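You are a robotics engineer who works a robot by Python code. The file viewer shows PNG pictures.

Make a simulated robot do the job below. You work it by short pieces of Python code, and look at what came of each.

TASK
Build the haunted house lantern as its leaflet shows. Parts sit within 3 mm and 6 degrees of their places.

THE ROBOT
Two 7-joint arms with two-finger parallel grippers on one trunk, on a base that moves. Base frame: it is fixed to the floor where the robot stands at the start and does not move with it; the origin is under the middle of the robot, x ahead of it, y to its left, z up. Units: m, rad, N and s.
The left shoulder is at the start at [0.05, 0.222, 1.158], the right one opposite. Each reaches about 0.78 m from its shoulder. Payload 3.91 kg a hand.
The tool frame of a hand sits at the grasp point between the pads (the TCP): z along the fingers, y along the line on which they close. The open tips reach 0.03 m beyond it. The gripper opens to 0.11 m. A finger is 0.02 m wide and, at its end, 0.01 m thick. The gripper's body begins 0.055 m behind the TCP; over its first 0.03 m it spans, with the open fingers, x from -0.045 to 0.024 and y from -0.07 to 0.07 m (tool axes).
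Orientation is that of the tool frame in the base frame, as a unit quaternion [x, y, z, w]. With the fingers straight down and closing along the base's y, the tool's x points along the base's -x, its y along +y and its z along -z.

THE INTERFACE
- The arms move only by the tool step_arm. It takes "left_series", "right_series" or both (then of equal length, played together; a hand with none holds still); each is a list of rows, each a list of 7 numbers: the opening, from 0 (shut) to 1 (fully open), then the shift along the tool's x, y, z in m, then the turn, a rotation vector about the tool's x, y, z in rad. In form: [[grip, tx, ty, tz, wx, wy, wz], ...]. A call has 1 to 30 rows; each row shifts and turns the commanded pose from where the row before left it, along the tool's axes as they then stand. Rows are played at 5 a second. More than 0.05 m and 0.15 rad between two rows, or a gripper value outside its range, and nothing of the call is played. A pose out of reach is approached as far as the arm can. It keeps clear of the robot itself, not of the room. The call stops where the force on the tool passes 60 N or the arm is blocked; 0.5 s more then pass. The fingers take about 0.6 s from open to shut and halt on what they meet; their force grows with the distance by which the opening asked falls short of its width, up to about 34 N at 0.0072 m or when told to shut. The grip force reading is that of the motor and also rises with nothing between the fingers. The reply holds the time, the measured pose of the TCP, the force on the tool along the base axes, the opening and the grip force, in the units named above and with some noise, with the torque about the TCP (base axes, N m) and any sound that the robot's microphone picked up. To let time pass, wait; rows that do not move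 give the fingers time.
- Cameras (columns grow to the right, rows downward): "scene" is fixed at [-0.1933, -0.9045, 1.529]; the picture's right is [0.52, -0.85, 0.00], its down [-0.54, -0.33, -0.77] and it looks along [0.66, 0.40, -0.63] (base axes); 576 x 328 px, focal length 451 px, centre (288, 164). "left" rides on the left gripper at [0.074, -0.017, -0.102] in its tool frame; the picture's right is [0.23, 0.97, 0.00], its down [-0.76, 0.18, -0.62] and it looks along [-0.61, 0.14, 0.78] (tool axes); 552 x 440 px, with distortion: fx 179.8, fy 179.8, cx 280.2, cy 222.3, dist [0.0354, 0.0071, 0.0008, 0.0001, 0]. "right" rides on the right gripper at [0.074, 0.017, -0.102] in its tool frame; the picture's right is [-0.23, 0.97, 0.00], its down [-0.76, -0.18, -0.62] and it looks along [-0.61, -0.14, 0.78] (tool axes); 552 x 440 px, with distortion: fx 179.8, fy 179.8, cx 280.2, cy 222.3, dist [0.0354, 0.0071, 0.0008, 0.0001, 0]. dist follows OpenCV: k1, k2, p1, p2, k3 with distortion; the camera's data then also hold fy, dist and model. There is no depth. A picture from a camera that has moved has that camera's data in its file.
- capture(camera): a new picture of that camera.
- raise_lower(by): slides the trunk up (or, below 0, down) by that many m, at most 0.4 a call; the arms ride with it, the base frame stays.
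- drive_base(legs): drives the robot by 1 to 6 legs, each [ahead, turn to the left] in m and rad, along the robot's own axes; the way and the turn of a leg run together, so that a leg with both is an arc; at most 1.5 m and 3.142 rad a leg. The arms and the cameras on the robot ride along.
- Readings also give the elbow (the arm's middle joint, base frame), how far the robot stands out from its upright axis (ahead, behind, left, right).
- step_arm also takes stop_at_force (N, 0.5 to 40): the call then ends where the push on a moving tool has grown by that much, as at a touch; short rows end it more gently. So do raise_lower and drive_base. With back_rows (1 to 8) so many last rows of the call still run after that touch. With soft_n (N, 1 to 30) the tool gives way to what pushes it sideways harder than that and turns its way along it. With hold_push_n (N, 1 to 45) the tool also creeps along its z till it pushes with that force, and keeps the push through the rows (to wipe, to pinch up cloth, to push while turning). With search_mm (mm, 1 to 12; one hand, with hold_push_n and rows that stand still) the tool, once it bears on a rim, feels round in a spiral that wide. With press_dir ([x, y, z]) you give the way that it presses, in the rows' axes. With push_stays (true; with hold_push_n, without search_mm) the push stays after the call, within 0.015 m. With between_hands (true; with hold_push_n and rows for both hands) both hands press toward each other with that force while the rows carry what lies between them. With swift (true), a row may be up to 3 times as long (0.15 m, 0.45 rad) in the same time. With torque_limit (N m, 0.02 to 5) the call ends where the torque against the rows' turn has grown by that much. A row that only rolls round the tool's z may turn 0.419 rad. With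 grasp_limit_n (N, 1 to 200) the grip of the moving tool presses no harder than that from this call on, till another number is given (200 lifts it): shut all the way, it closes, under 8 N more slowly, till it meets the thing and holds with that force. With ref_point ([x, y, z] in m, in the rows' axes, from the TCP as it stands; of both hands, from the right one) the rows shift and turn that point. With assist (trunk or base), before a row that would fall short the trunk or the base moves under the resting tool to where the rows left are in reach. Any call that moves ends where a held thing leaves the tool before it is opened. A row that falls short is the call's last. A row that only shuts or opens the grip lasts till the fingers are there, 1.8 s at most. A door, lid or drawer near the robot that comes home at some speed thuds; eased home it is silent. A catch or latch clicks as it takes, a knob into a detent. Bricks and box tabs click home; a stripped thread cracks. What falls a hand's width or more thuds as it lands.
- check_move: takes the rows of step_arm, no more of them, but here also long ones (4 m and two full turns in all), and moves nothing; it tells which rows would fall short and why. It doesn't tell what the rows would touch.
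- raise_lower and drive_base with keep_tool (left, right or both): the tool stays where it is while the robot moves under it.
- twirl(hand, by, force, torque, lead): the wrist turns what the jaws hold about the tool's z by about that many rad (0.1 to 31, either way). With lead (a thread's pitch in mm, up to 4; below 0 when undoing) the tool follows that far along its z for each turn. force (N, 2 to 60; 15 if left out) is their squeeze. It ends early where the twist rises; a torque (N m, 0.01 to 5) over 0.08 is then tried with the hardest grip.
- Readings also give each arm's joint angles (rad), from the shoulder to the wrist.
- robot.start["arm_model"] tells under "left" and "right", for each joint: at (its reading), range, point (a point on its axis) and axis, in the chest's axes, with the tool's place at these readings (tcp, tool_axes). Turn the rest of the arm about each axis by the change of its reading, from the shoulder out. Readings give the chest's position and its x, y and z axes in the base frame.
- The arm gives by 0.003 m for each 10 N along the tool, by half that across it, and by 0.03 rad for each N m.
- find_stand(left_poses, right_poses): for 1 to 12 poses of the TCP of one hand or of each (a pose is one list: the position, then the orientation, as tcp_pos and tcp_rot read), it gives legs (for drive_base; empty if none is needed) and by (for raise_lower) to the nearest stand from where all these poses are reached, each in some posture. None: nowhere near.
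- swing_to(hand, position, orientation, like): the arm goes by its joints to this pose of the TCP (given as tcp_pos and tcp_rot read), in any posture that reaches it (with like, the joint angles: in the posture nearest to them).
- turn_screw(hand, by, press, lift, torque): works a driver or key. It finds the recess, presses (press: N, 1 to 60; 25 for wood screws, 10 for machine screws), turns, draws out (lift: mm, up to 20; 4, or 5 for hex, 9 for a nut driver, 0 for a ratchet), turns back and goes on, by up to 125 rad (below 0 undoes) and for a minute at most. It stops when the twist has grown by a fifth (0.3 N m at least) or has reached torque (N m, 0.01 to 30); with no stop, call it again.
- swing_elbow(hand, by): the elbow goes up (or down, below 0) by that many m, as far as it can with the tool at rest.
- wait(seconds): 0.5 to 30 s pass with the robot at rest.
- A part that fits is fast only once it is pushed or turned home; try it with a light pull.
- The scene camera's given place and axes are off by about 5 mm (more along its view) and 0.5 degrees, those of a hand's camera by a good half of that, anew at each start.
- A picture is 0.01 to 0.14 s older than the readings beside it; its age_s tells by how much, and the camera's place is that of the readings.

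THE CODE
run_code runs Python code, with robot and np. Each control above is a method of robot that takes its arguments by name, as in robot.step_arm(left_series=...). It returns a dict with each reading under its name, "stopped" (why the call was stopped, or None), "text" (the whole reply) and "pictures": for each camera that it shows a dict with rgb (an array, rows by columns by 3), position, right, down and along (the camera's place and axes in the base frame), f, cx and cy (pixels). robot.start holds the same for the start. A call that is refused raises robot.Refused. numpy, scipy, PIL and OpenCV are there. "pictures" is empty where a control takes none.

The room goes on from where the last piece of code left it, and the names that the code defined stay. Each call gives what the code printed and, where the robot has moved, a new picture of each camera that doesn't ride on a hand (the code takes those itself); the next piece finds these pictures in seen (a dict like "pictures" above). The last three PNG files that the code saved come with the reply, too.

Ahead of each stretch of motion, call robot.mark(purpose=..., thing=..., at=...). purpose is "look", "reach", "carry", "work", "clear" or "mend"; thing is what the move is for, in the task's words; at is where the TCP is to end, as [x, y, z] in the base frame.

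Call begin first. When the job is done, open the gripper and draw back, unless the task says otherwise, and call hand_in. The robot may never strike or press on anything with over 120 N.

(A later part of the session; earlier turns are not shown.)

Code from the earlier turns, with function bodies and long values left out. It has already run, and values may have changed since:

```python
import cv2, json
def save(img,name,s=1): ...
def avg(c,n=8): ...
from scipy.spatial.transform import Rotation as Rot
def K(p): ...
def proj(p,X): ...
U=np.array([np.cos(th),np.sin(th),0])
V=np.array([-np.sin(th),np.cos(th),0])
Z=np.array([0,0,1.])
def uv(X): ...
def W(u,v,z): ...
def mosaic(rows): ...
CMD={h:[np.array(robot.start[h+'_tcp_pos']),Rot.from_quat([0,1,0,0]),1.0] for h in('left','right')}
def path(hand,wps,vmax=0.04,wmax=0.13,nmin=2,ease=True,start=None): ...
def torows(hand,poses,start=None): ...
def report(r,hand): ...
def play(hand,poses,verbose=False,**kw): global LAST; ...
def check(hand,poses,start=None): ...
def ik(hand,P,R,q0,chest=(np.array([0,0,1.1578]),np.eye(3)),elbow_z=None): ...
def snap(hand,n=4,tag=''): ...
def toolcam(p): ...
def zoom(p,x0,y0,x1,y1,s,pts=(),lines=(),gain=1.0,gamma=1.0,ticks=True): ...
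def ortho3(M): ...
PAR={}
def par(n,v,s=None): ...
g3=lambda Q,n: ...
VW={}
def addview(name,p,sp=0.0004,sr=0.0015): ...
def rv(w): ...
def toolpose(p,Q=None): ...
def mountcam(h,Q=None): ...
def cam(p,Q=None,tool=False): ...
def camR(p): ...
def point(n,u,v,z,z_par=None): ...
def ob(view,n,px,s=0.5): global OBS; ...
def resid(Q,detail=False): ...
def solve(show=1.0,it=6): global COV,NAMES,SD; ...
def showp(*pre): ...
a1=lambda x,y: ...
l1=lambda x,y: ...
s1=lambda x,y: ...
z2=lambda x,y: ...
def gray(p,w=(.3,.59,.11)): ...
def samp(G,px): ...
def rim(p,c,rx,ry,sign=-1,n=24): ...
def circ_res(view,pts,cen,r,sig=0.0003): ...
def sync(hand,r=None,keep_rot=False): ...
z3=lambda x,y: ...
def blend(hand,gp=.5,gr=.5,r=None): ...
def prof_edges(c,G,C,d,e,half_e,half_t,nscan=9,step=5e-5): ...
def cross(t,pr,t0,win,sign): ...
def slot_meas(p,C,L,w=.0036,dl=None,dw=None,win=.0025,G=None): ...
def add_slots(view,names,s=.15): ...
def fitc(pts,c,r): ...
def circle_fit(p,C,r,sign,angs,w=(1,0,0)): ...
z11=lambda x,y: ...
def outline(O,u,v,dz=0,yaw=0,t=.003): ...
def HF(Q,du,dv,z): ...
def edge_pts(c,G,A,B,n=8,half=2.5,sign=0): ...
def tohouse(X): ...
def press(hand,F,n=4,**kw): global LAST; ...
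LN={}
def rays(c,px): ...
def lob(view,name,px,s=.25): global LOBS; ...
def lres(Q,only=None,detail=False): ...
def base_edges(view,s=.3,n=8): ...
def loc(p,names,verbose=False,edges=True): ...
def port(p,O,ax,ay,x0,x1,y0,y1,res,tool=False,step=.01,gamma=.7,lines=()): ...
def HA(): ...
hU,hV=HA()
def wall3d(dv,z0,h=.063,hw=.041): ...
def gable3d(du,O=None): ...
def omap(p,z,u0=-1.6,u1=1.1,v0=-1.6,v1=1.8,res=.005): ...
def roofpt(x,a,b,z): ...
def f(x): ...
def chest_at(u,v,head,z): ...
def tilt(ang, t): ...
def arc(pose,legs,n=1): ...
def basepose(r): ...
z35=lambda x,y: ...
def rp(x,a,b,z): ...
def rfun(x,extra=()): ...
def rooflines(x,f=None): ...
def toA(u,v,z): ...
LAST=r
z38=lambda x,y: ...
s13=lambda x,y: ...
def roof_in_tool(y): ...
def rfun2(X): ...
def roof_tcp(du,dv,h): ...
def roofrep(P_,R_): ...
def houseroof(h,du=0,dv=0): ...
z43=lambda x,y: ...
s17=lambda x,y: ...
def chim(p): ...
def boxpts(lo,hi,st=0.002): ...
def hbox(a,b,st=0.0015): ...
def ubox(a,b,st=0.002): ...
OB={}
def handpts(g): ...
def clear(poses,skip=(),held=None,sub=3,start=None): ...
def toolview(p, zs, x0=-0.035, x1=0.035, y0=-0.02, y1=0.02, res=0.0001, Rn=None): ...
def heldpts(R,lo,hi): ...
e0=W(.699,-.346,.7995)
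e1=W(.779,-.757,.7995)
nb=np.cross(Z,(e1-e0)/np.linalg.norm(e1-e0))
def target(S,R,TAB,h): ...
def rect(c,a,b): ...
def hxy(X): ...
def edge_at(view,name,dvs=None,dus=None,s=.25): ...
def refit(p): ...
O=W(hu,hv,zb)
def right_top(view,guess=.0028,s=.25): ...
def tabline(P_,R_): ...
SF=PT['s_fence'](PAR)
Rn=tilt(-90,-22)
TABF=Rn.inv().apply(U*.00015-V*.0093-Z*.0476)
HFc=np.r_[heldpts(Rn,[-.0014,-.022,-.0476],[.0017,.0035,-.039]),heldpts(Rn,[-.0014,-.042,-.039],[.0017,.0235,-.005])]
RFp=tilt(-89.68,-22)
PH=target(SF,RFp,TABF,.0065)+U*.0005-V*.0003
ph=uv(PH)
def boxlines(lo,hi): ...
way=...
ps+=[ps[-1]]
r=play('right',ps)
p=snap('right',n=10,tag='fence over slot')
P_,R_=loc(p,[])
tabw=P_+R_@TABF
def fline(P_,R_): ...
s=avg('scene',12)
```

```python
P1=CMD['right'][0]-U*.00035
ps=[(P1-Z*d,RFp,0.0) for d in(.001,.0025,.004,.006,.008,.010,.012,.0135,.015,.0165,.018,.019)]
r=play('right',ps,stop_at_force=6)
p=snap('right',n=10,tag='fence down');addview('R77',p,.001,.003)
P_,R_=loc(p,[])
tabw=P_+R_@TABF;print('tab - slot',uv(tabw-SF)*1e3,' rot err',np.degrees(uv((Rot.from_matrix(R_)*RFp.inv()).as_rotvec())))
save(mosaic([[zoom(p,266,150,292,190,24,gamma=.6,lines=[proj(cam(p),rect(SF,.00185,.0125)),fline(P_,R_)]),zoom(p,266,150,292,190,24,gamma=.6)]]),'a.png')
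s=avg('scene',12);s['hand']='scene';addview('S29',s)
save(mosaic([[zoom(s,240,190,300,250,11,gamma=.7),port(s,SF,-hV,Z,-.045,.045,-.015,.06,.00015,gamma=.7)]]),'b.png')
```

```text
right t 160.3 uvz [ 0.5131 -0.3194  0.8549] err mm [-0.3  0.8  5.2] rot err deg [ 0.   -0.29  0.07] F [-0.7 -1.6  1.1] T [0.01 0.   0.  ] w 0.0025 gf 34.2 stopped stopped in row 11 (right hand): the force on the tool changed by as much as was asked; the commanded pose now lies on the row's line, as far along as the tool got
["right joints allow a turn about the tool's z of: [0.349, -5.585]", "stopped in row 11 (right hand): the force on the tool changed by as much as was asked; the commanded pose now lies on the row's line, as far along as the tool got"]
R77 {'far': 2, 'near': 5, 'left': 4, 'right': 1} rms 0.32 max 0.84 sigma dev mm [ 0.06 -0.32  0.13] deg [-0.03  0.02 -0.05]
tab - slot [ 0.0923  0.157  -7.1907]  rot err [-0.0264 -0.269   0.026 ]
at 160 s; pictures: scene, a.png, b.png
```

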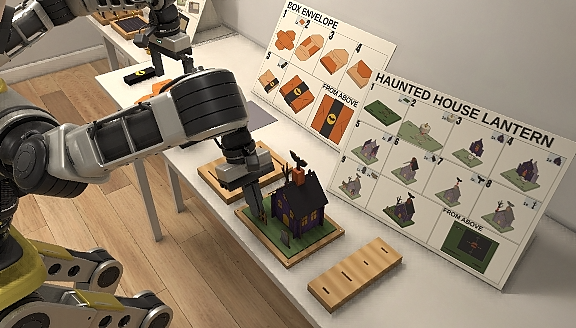

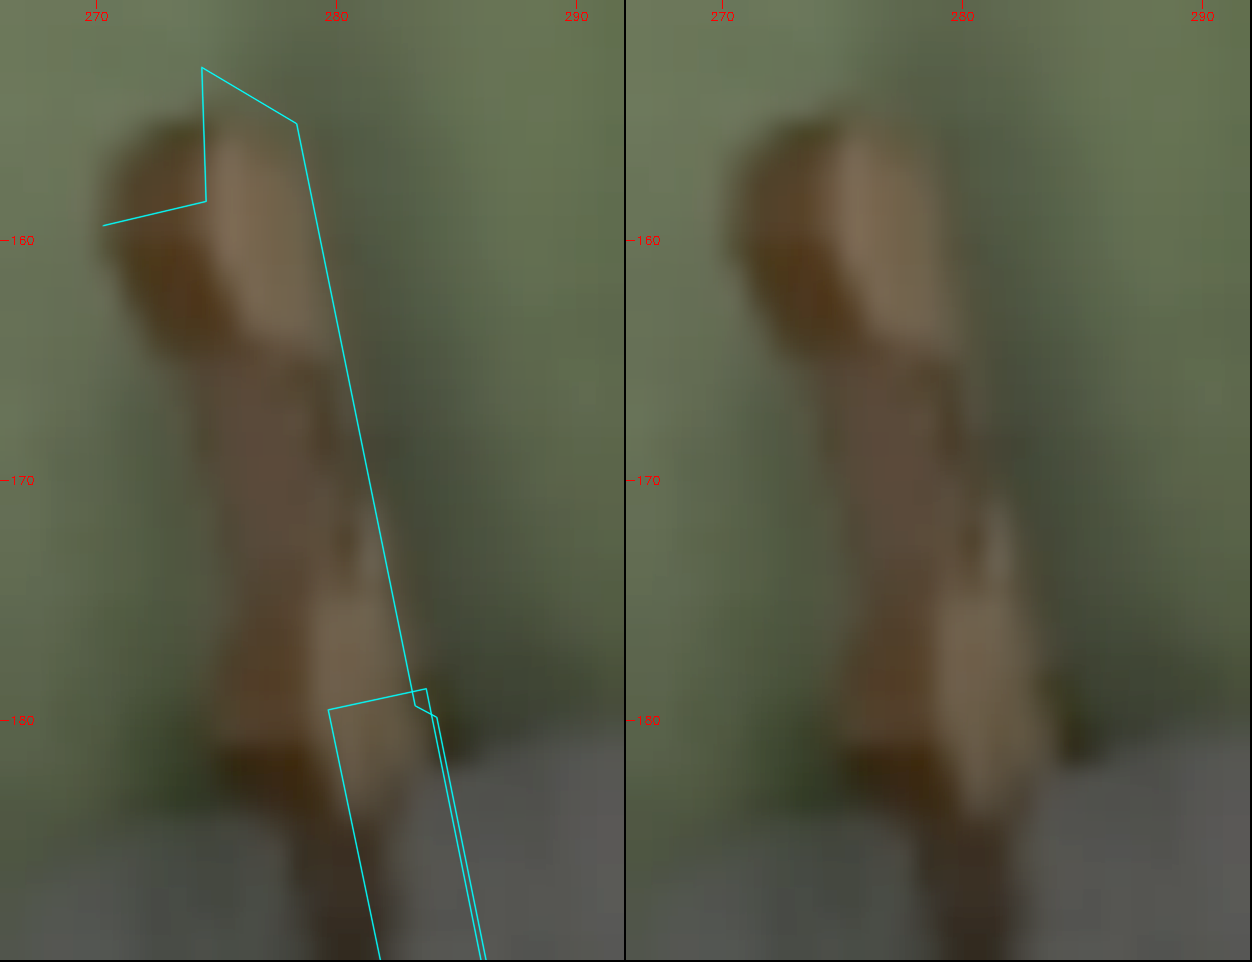

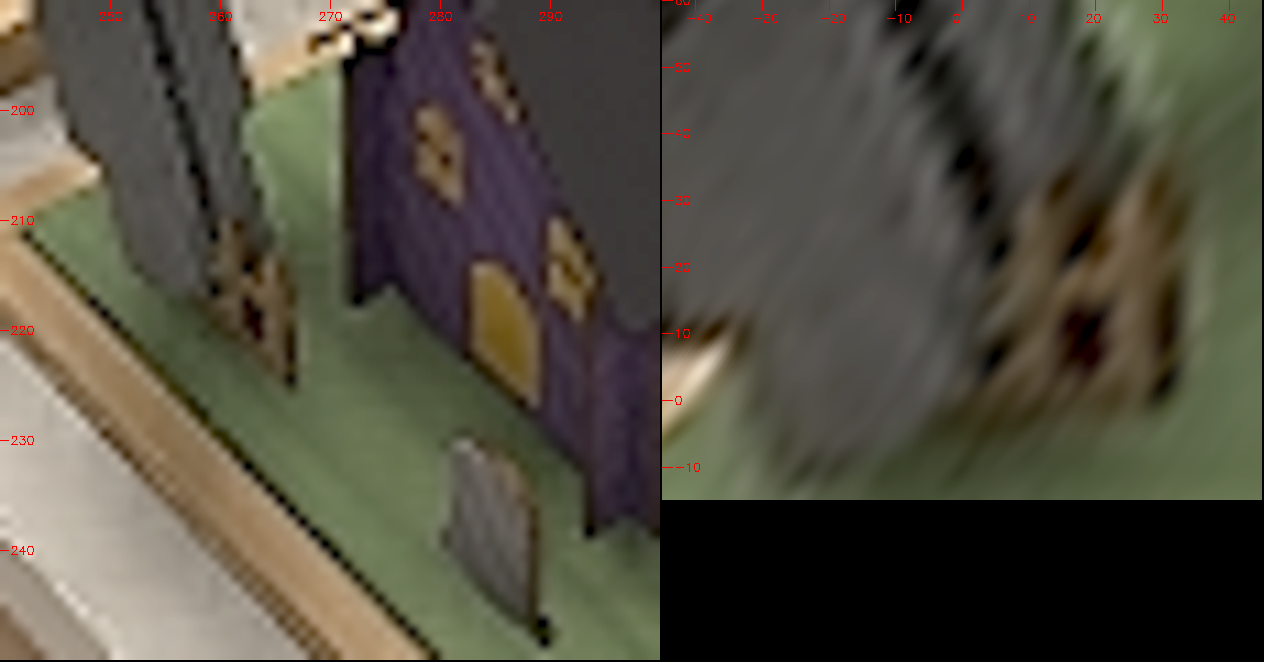

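```python
c3=uv(CMD['right'][0]);CMD['right'][0]=W(c3[0],c3[1],.8549+.0016);P0=CMD['right'][0].copy()
OB['fence']=hbox([-64.7,26,0],[-61.7,91,35])
st=(P0,RFp,.08);PE=W(.43,-.30,1.01);RE=tilt(-90,-8)
way=[(W(c3[0],c3[1]+.016,.897),RFp,.08),(W(.495,-.293,.95),tilt(-90,-19),.2),(PE,RE,1.0)]
out=path('right',way,start=st);clear(out,start=st)
ps=[(P0,RFp,.04),(P0,RFp,.08),(P0,RFp,.08)]+out;check('right',ps)
for p_,r_,g_ in out:print(uv(p_).round(4),round(g_,2))
robot.mark(purpose='clear',thing='fence',at=list(map(float,PE)))
r=play('right',ps+[out[-1]])
p=snap('right',n=12,tag='done');addview('R78',p,.001,.003)
save(p['rgb'],'a.png',2)
s=avg('scene',20);s['hand']='scene';addview('S30',s)
save(zoom(s,225,140,425,280,6,gamma=.75,ticks=False),'b.png')
```

```text
clear mm: {'fing-fence': (np.float64(2.8), 0), 'fing-walls': (np.float64(12.4), 0), 'fing-roof': (np.float64(13.6), 0), 'fing-gables': (np.float64(14.1), 0), 'fing-base': (np.float64(15.3), 0), 'body-tree': (np.float64(21.6), 0), 'body-bat': (np.float64(26.8), 0), 'cam-gables': (np.float64(35.4), 0)}
every row is in reach
[ 0.5134 -0.3134  0.8715] 0.08
[ 0.5133 -0.3034  0.8997] 0.09
[ 0.5032 -0.2947  0.934 ] 0.16
[ 0.4864 -0.2931  0.9633] 0.36
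[ 0.4619 -0.2945  0.9887] 0.68
[ 0.4403 -0.2978  1.0041] 0.9
[ 0.43 -0.3   1.01] 1.0
right t 162.9 uvz [ 0.4306 -0.2987  1.0079] err mm [ 0.6  1.3 -2.1] rot err deg [ 0.17 -0.1  -0.32] F [ 1.1  0.1 -0.5] T [-0.01 -0.02  0.06] w 0.11 gf 0.0 stopped None
["right joints allow a turn about the tool's z of: [0.698, -5.585]"]
at 163 s; pictures: scene, a.png, b.png
```

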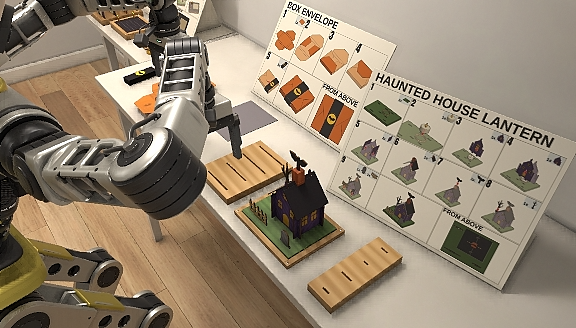

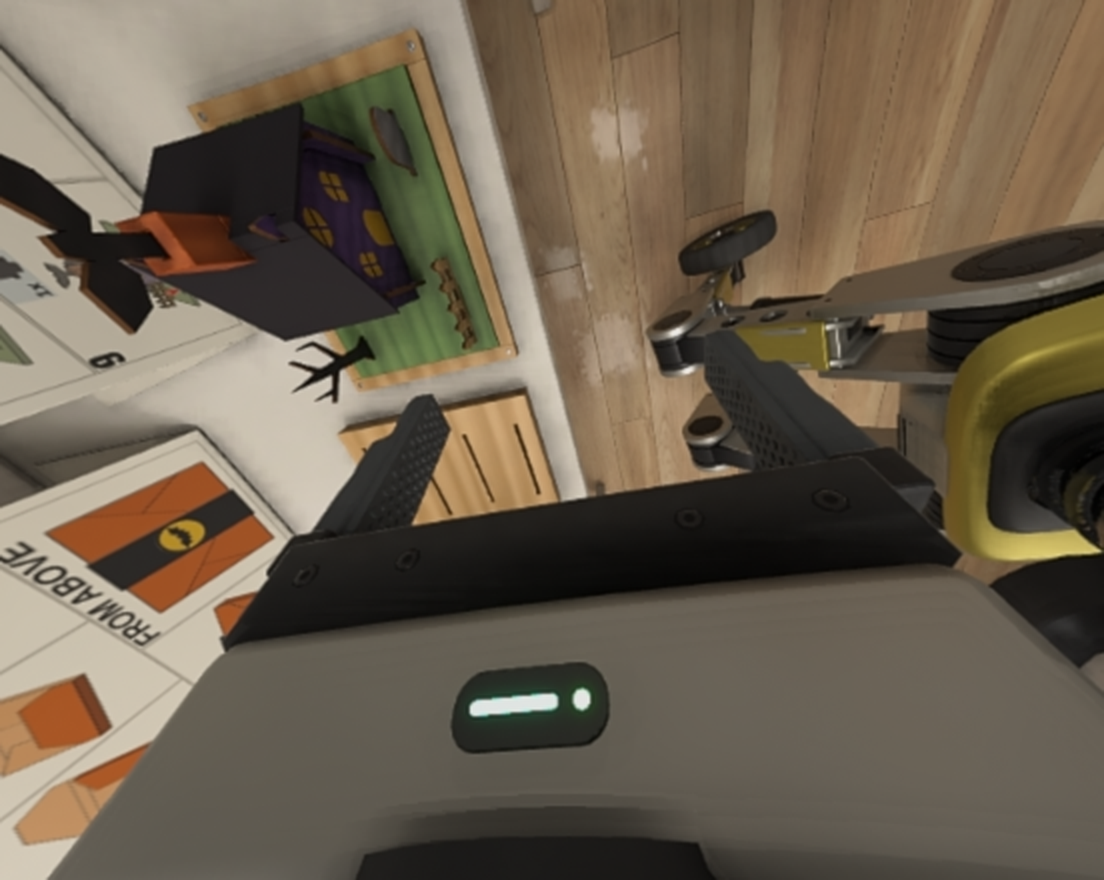

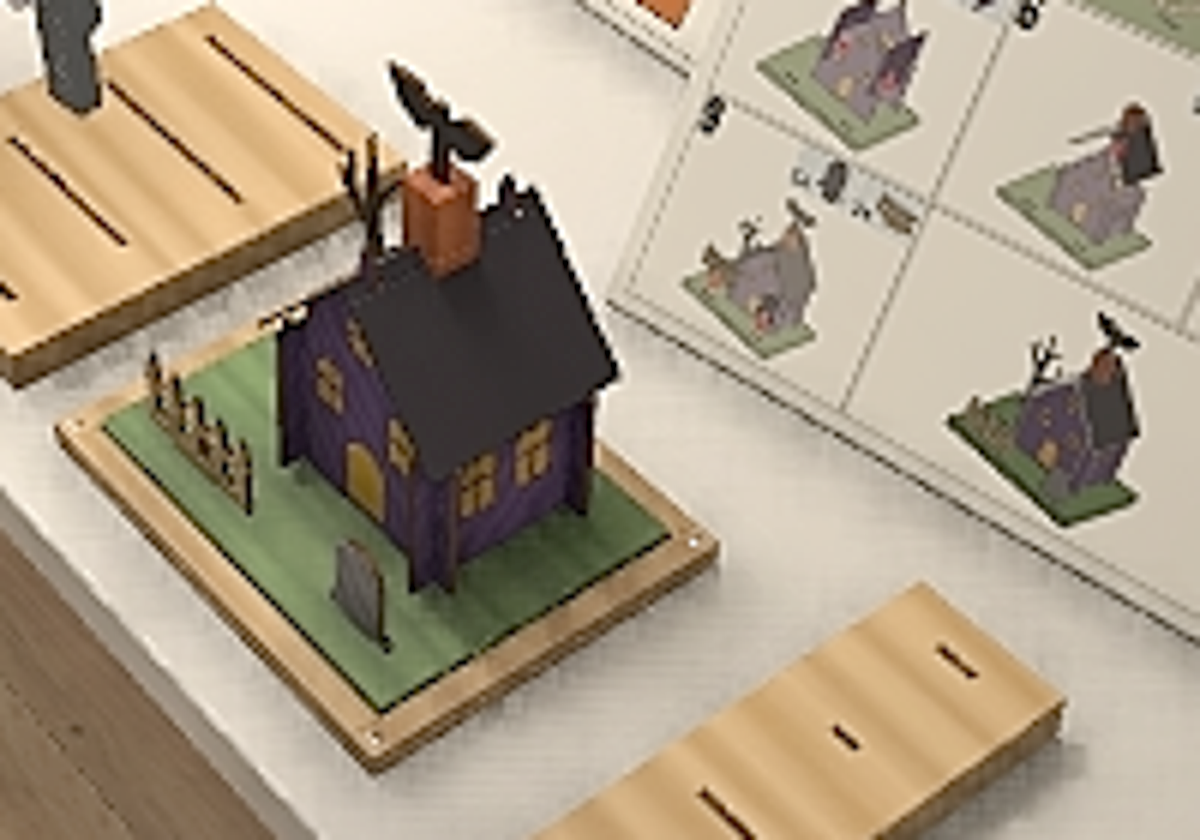

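```python
P_,R_=loc(p,[])
print(tohouse(cam(p)['position']))
def pv(q,du,x0,x1,y0,y1,res,g=.55,lines=()):return port(q,O+hU*du,-hV,Z,x0,x1,y0,y1,res,gamma=g,lines=lines)
ax=lambda x,a,b:[(x,a),(x,b)]
hz=lambda y,a,b:[(a,y),(b,y)]
save(mosaic([[pv(p,-.0015,-.035,.035,.125,.185,.00012,lines=[ax(0,.12,.19)]),pv(s,-.0015,-.035,.035,.125,.185,.00012,lines=[ax(0,.12,.19)])]]),'a.png')
save(mosaic([[pv(p,.0286,-.105,-.045,-.01,.105,.00015,lines=[ax(-.075,-.01,.11),hz(0,-.11,0)]),pv(VW['R76'],.0286,-.105,-.045,-.01,.105,.00015,lines=[ax(-.075,-.01,.11),hz(0,-.11,0)]),pv(s,.0286,-.105,-.045,-.01,.105,.00015,lines=[ax(-.075,-.01,.11),hz(0,-.11,0)])]]),'b.png')
L=[ax(-.0582,-.01,.05),ax(.0379,-.01,.05),hz(0,-.1,.07)]
save(mosaic([[pv(p,-.0647,-.1,.065,-.01,.05,.00015,lines=L)],[pv(s,-.0647,-.1,.065,-.01,.05,.00015,lines=L)]]),'c.png')
```

```text
R78 {'far': 2, 'near': 8, 'left': 7, 'right': 4} rms 0.31 max 0.80 sigma dev mm [-0.62 -0.58  0.12] deg [-0.12  0.07  0.05]
[-162.4791   30.2857  304.8229]
at 163 s; pictures: a.png, b.png, c.png
```

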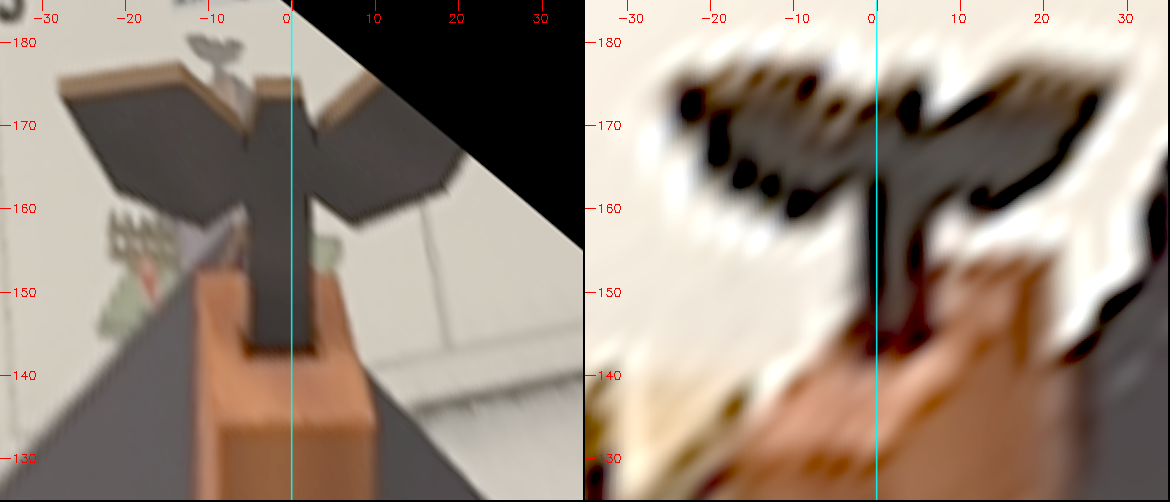

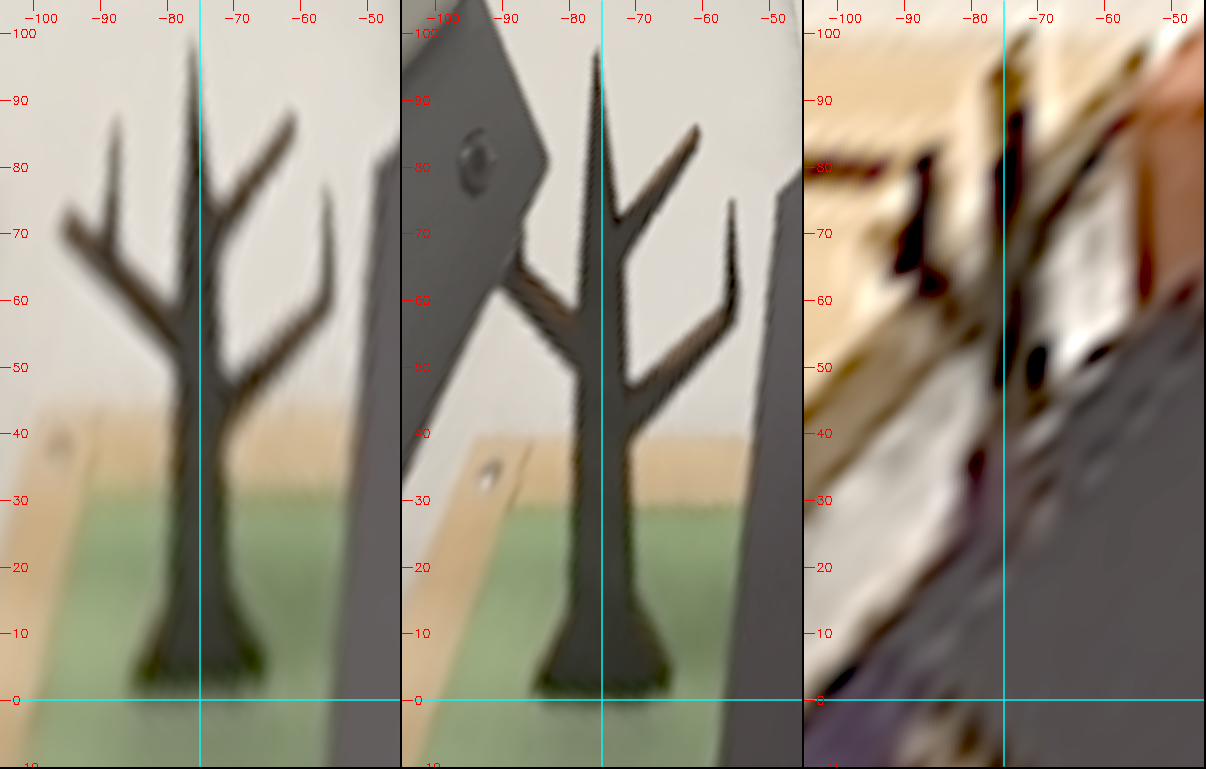

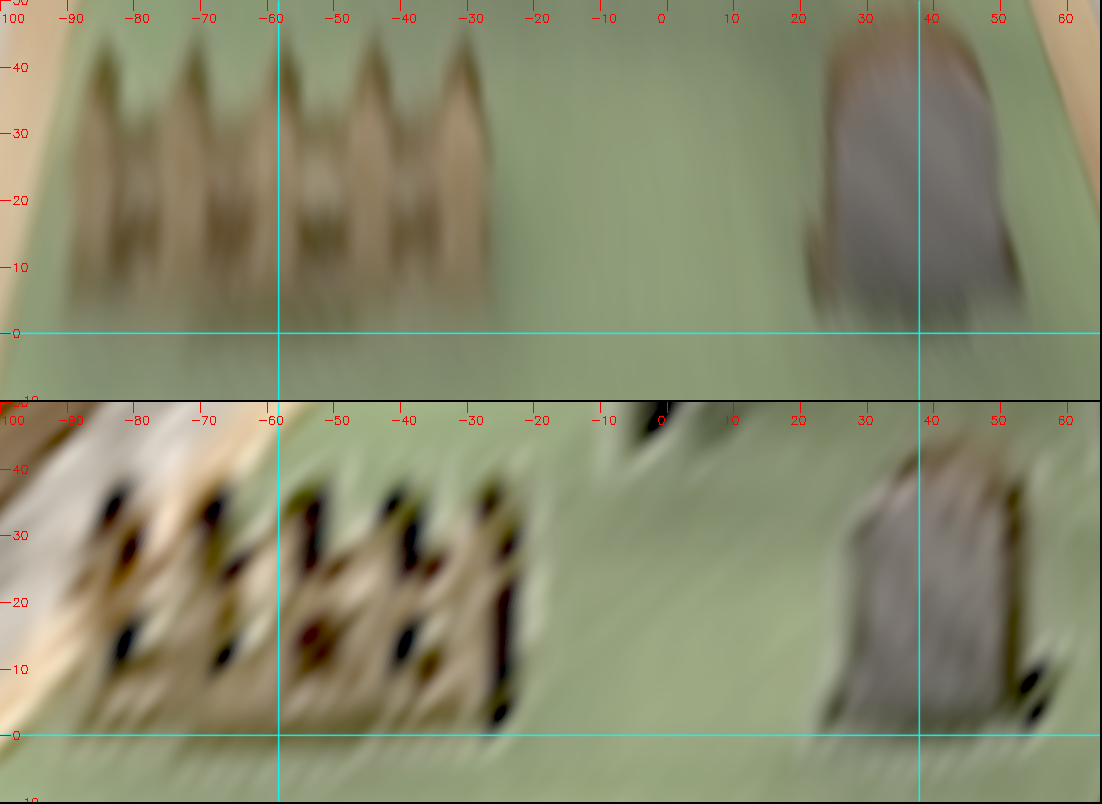

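```python
ex=(e1-e0)/np.linalg.norm(e1-e0);ey=nb*.5+Z*.866
ims=[port(VW[n],e0,ex,ey,.09,.22,.0,.125,.0002,gamma=.9) for n in('R64','R72')]
save(mosaic([ims]),'a.png')
ims=[port(VW[n],e0,ex,ey,.30,.42,.10,.22,.0002,gamma=.9) for n in('R53','R54')]
save(mosaic([ims]),'b.png')
```

```text
at 163 s; pictures: a.png, b.png
```

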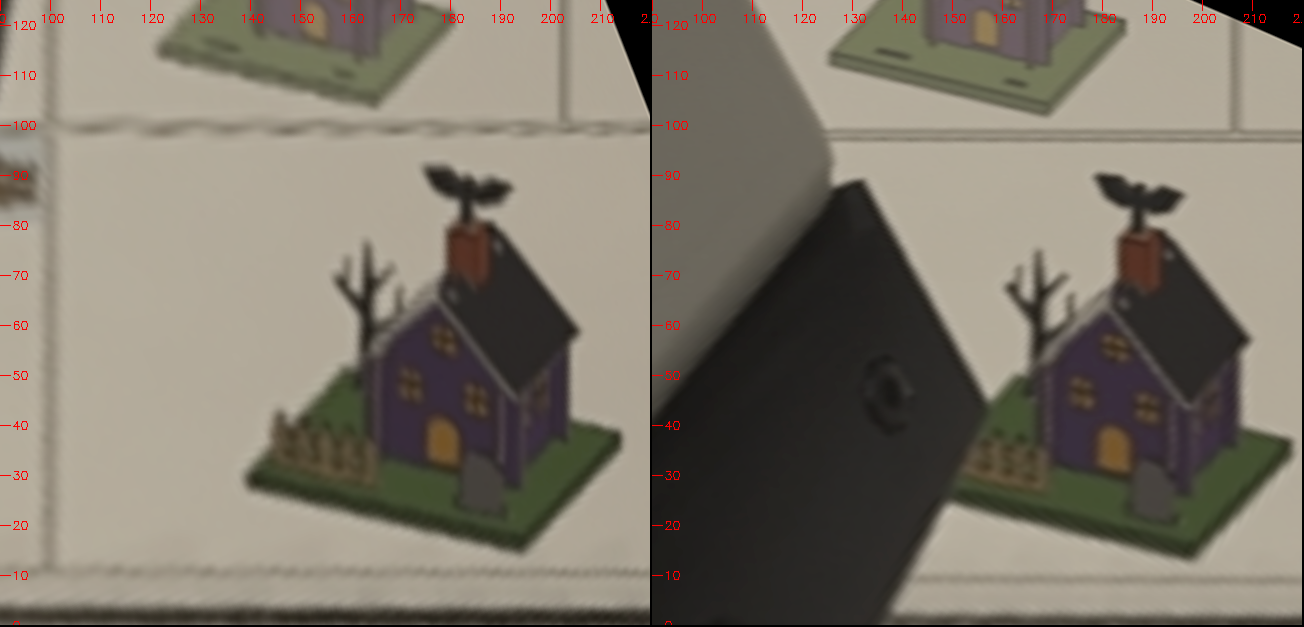

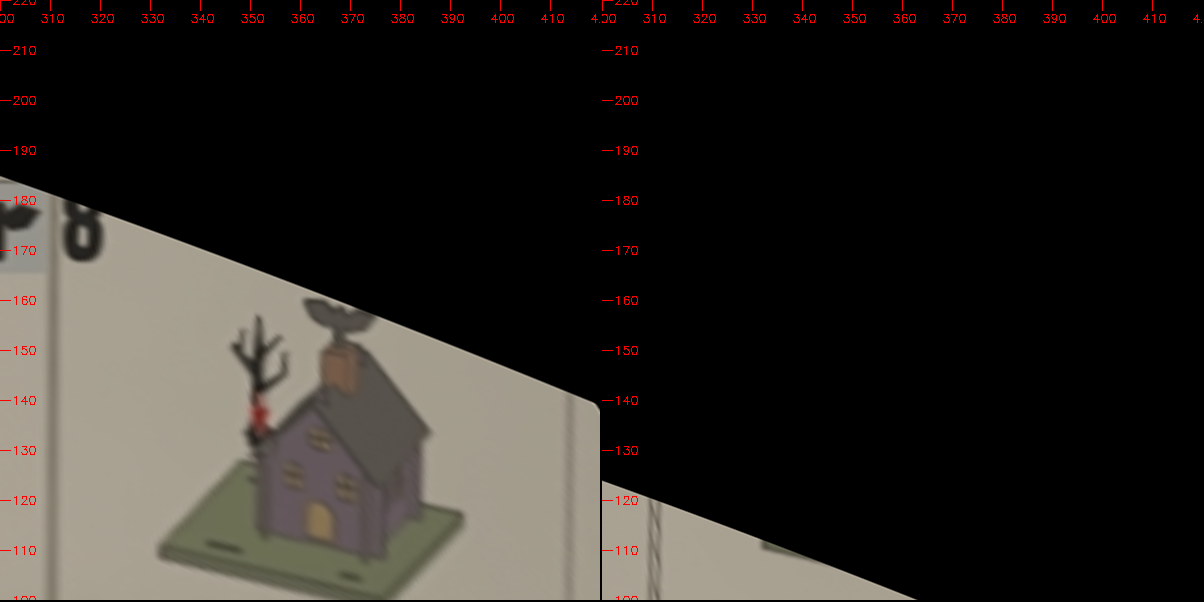

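```python
a=robot.start['pictures']['scene']['rgb'];b=s['rgb']
d=np.clip(np.abs(cv2.GaussianBlur(a,(0,0),.8).astype(int)-cv2.GaussianBlur(b,(0,0),.8).astype(int))*3,0,255).astype(np.uint8)
save(mosaic([[a,b],[d,(a//2+b//2)]]),'a.png',1.2)
pl=avg('left',6);save(pl['rgb'],'b.png',1.5)
print(LAST['right_gripper_width'],LAST['left_gripper_width'])
```

```text
0.11 0.11
at 163 s; pictures: a.png, b.png
```

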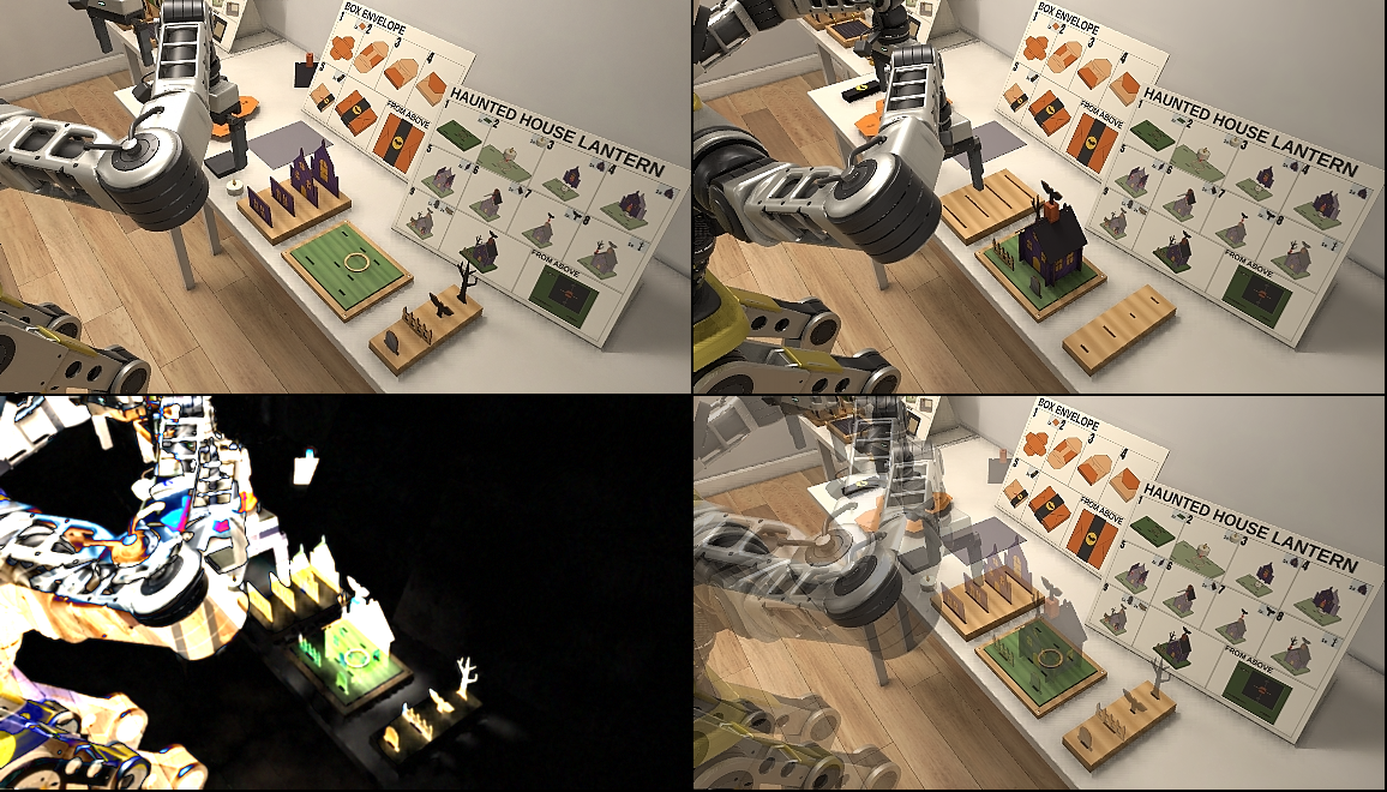

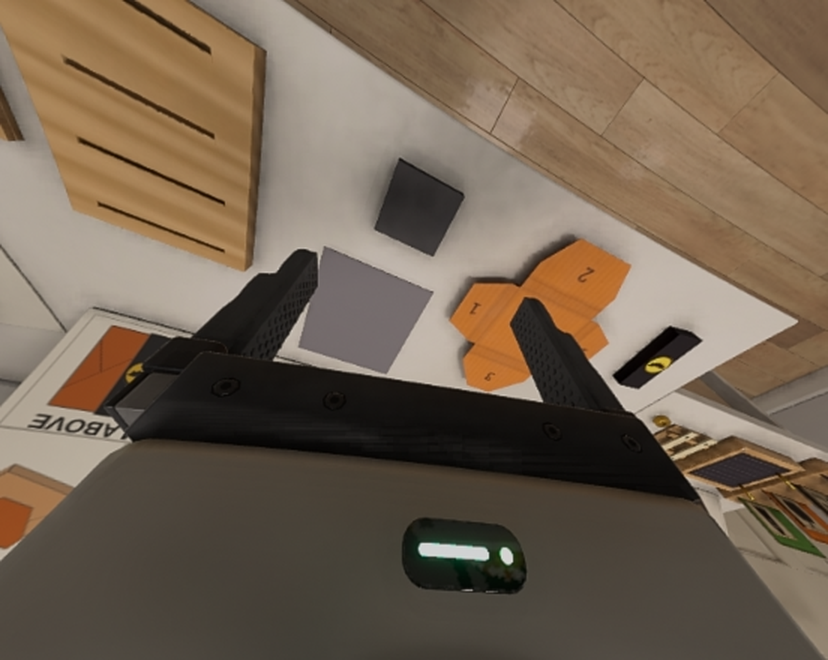

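Request:
hand_in()

```text
Handed in.
```

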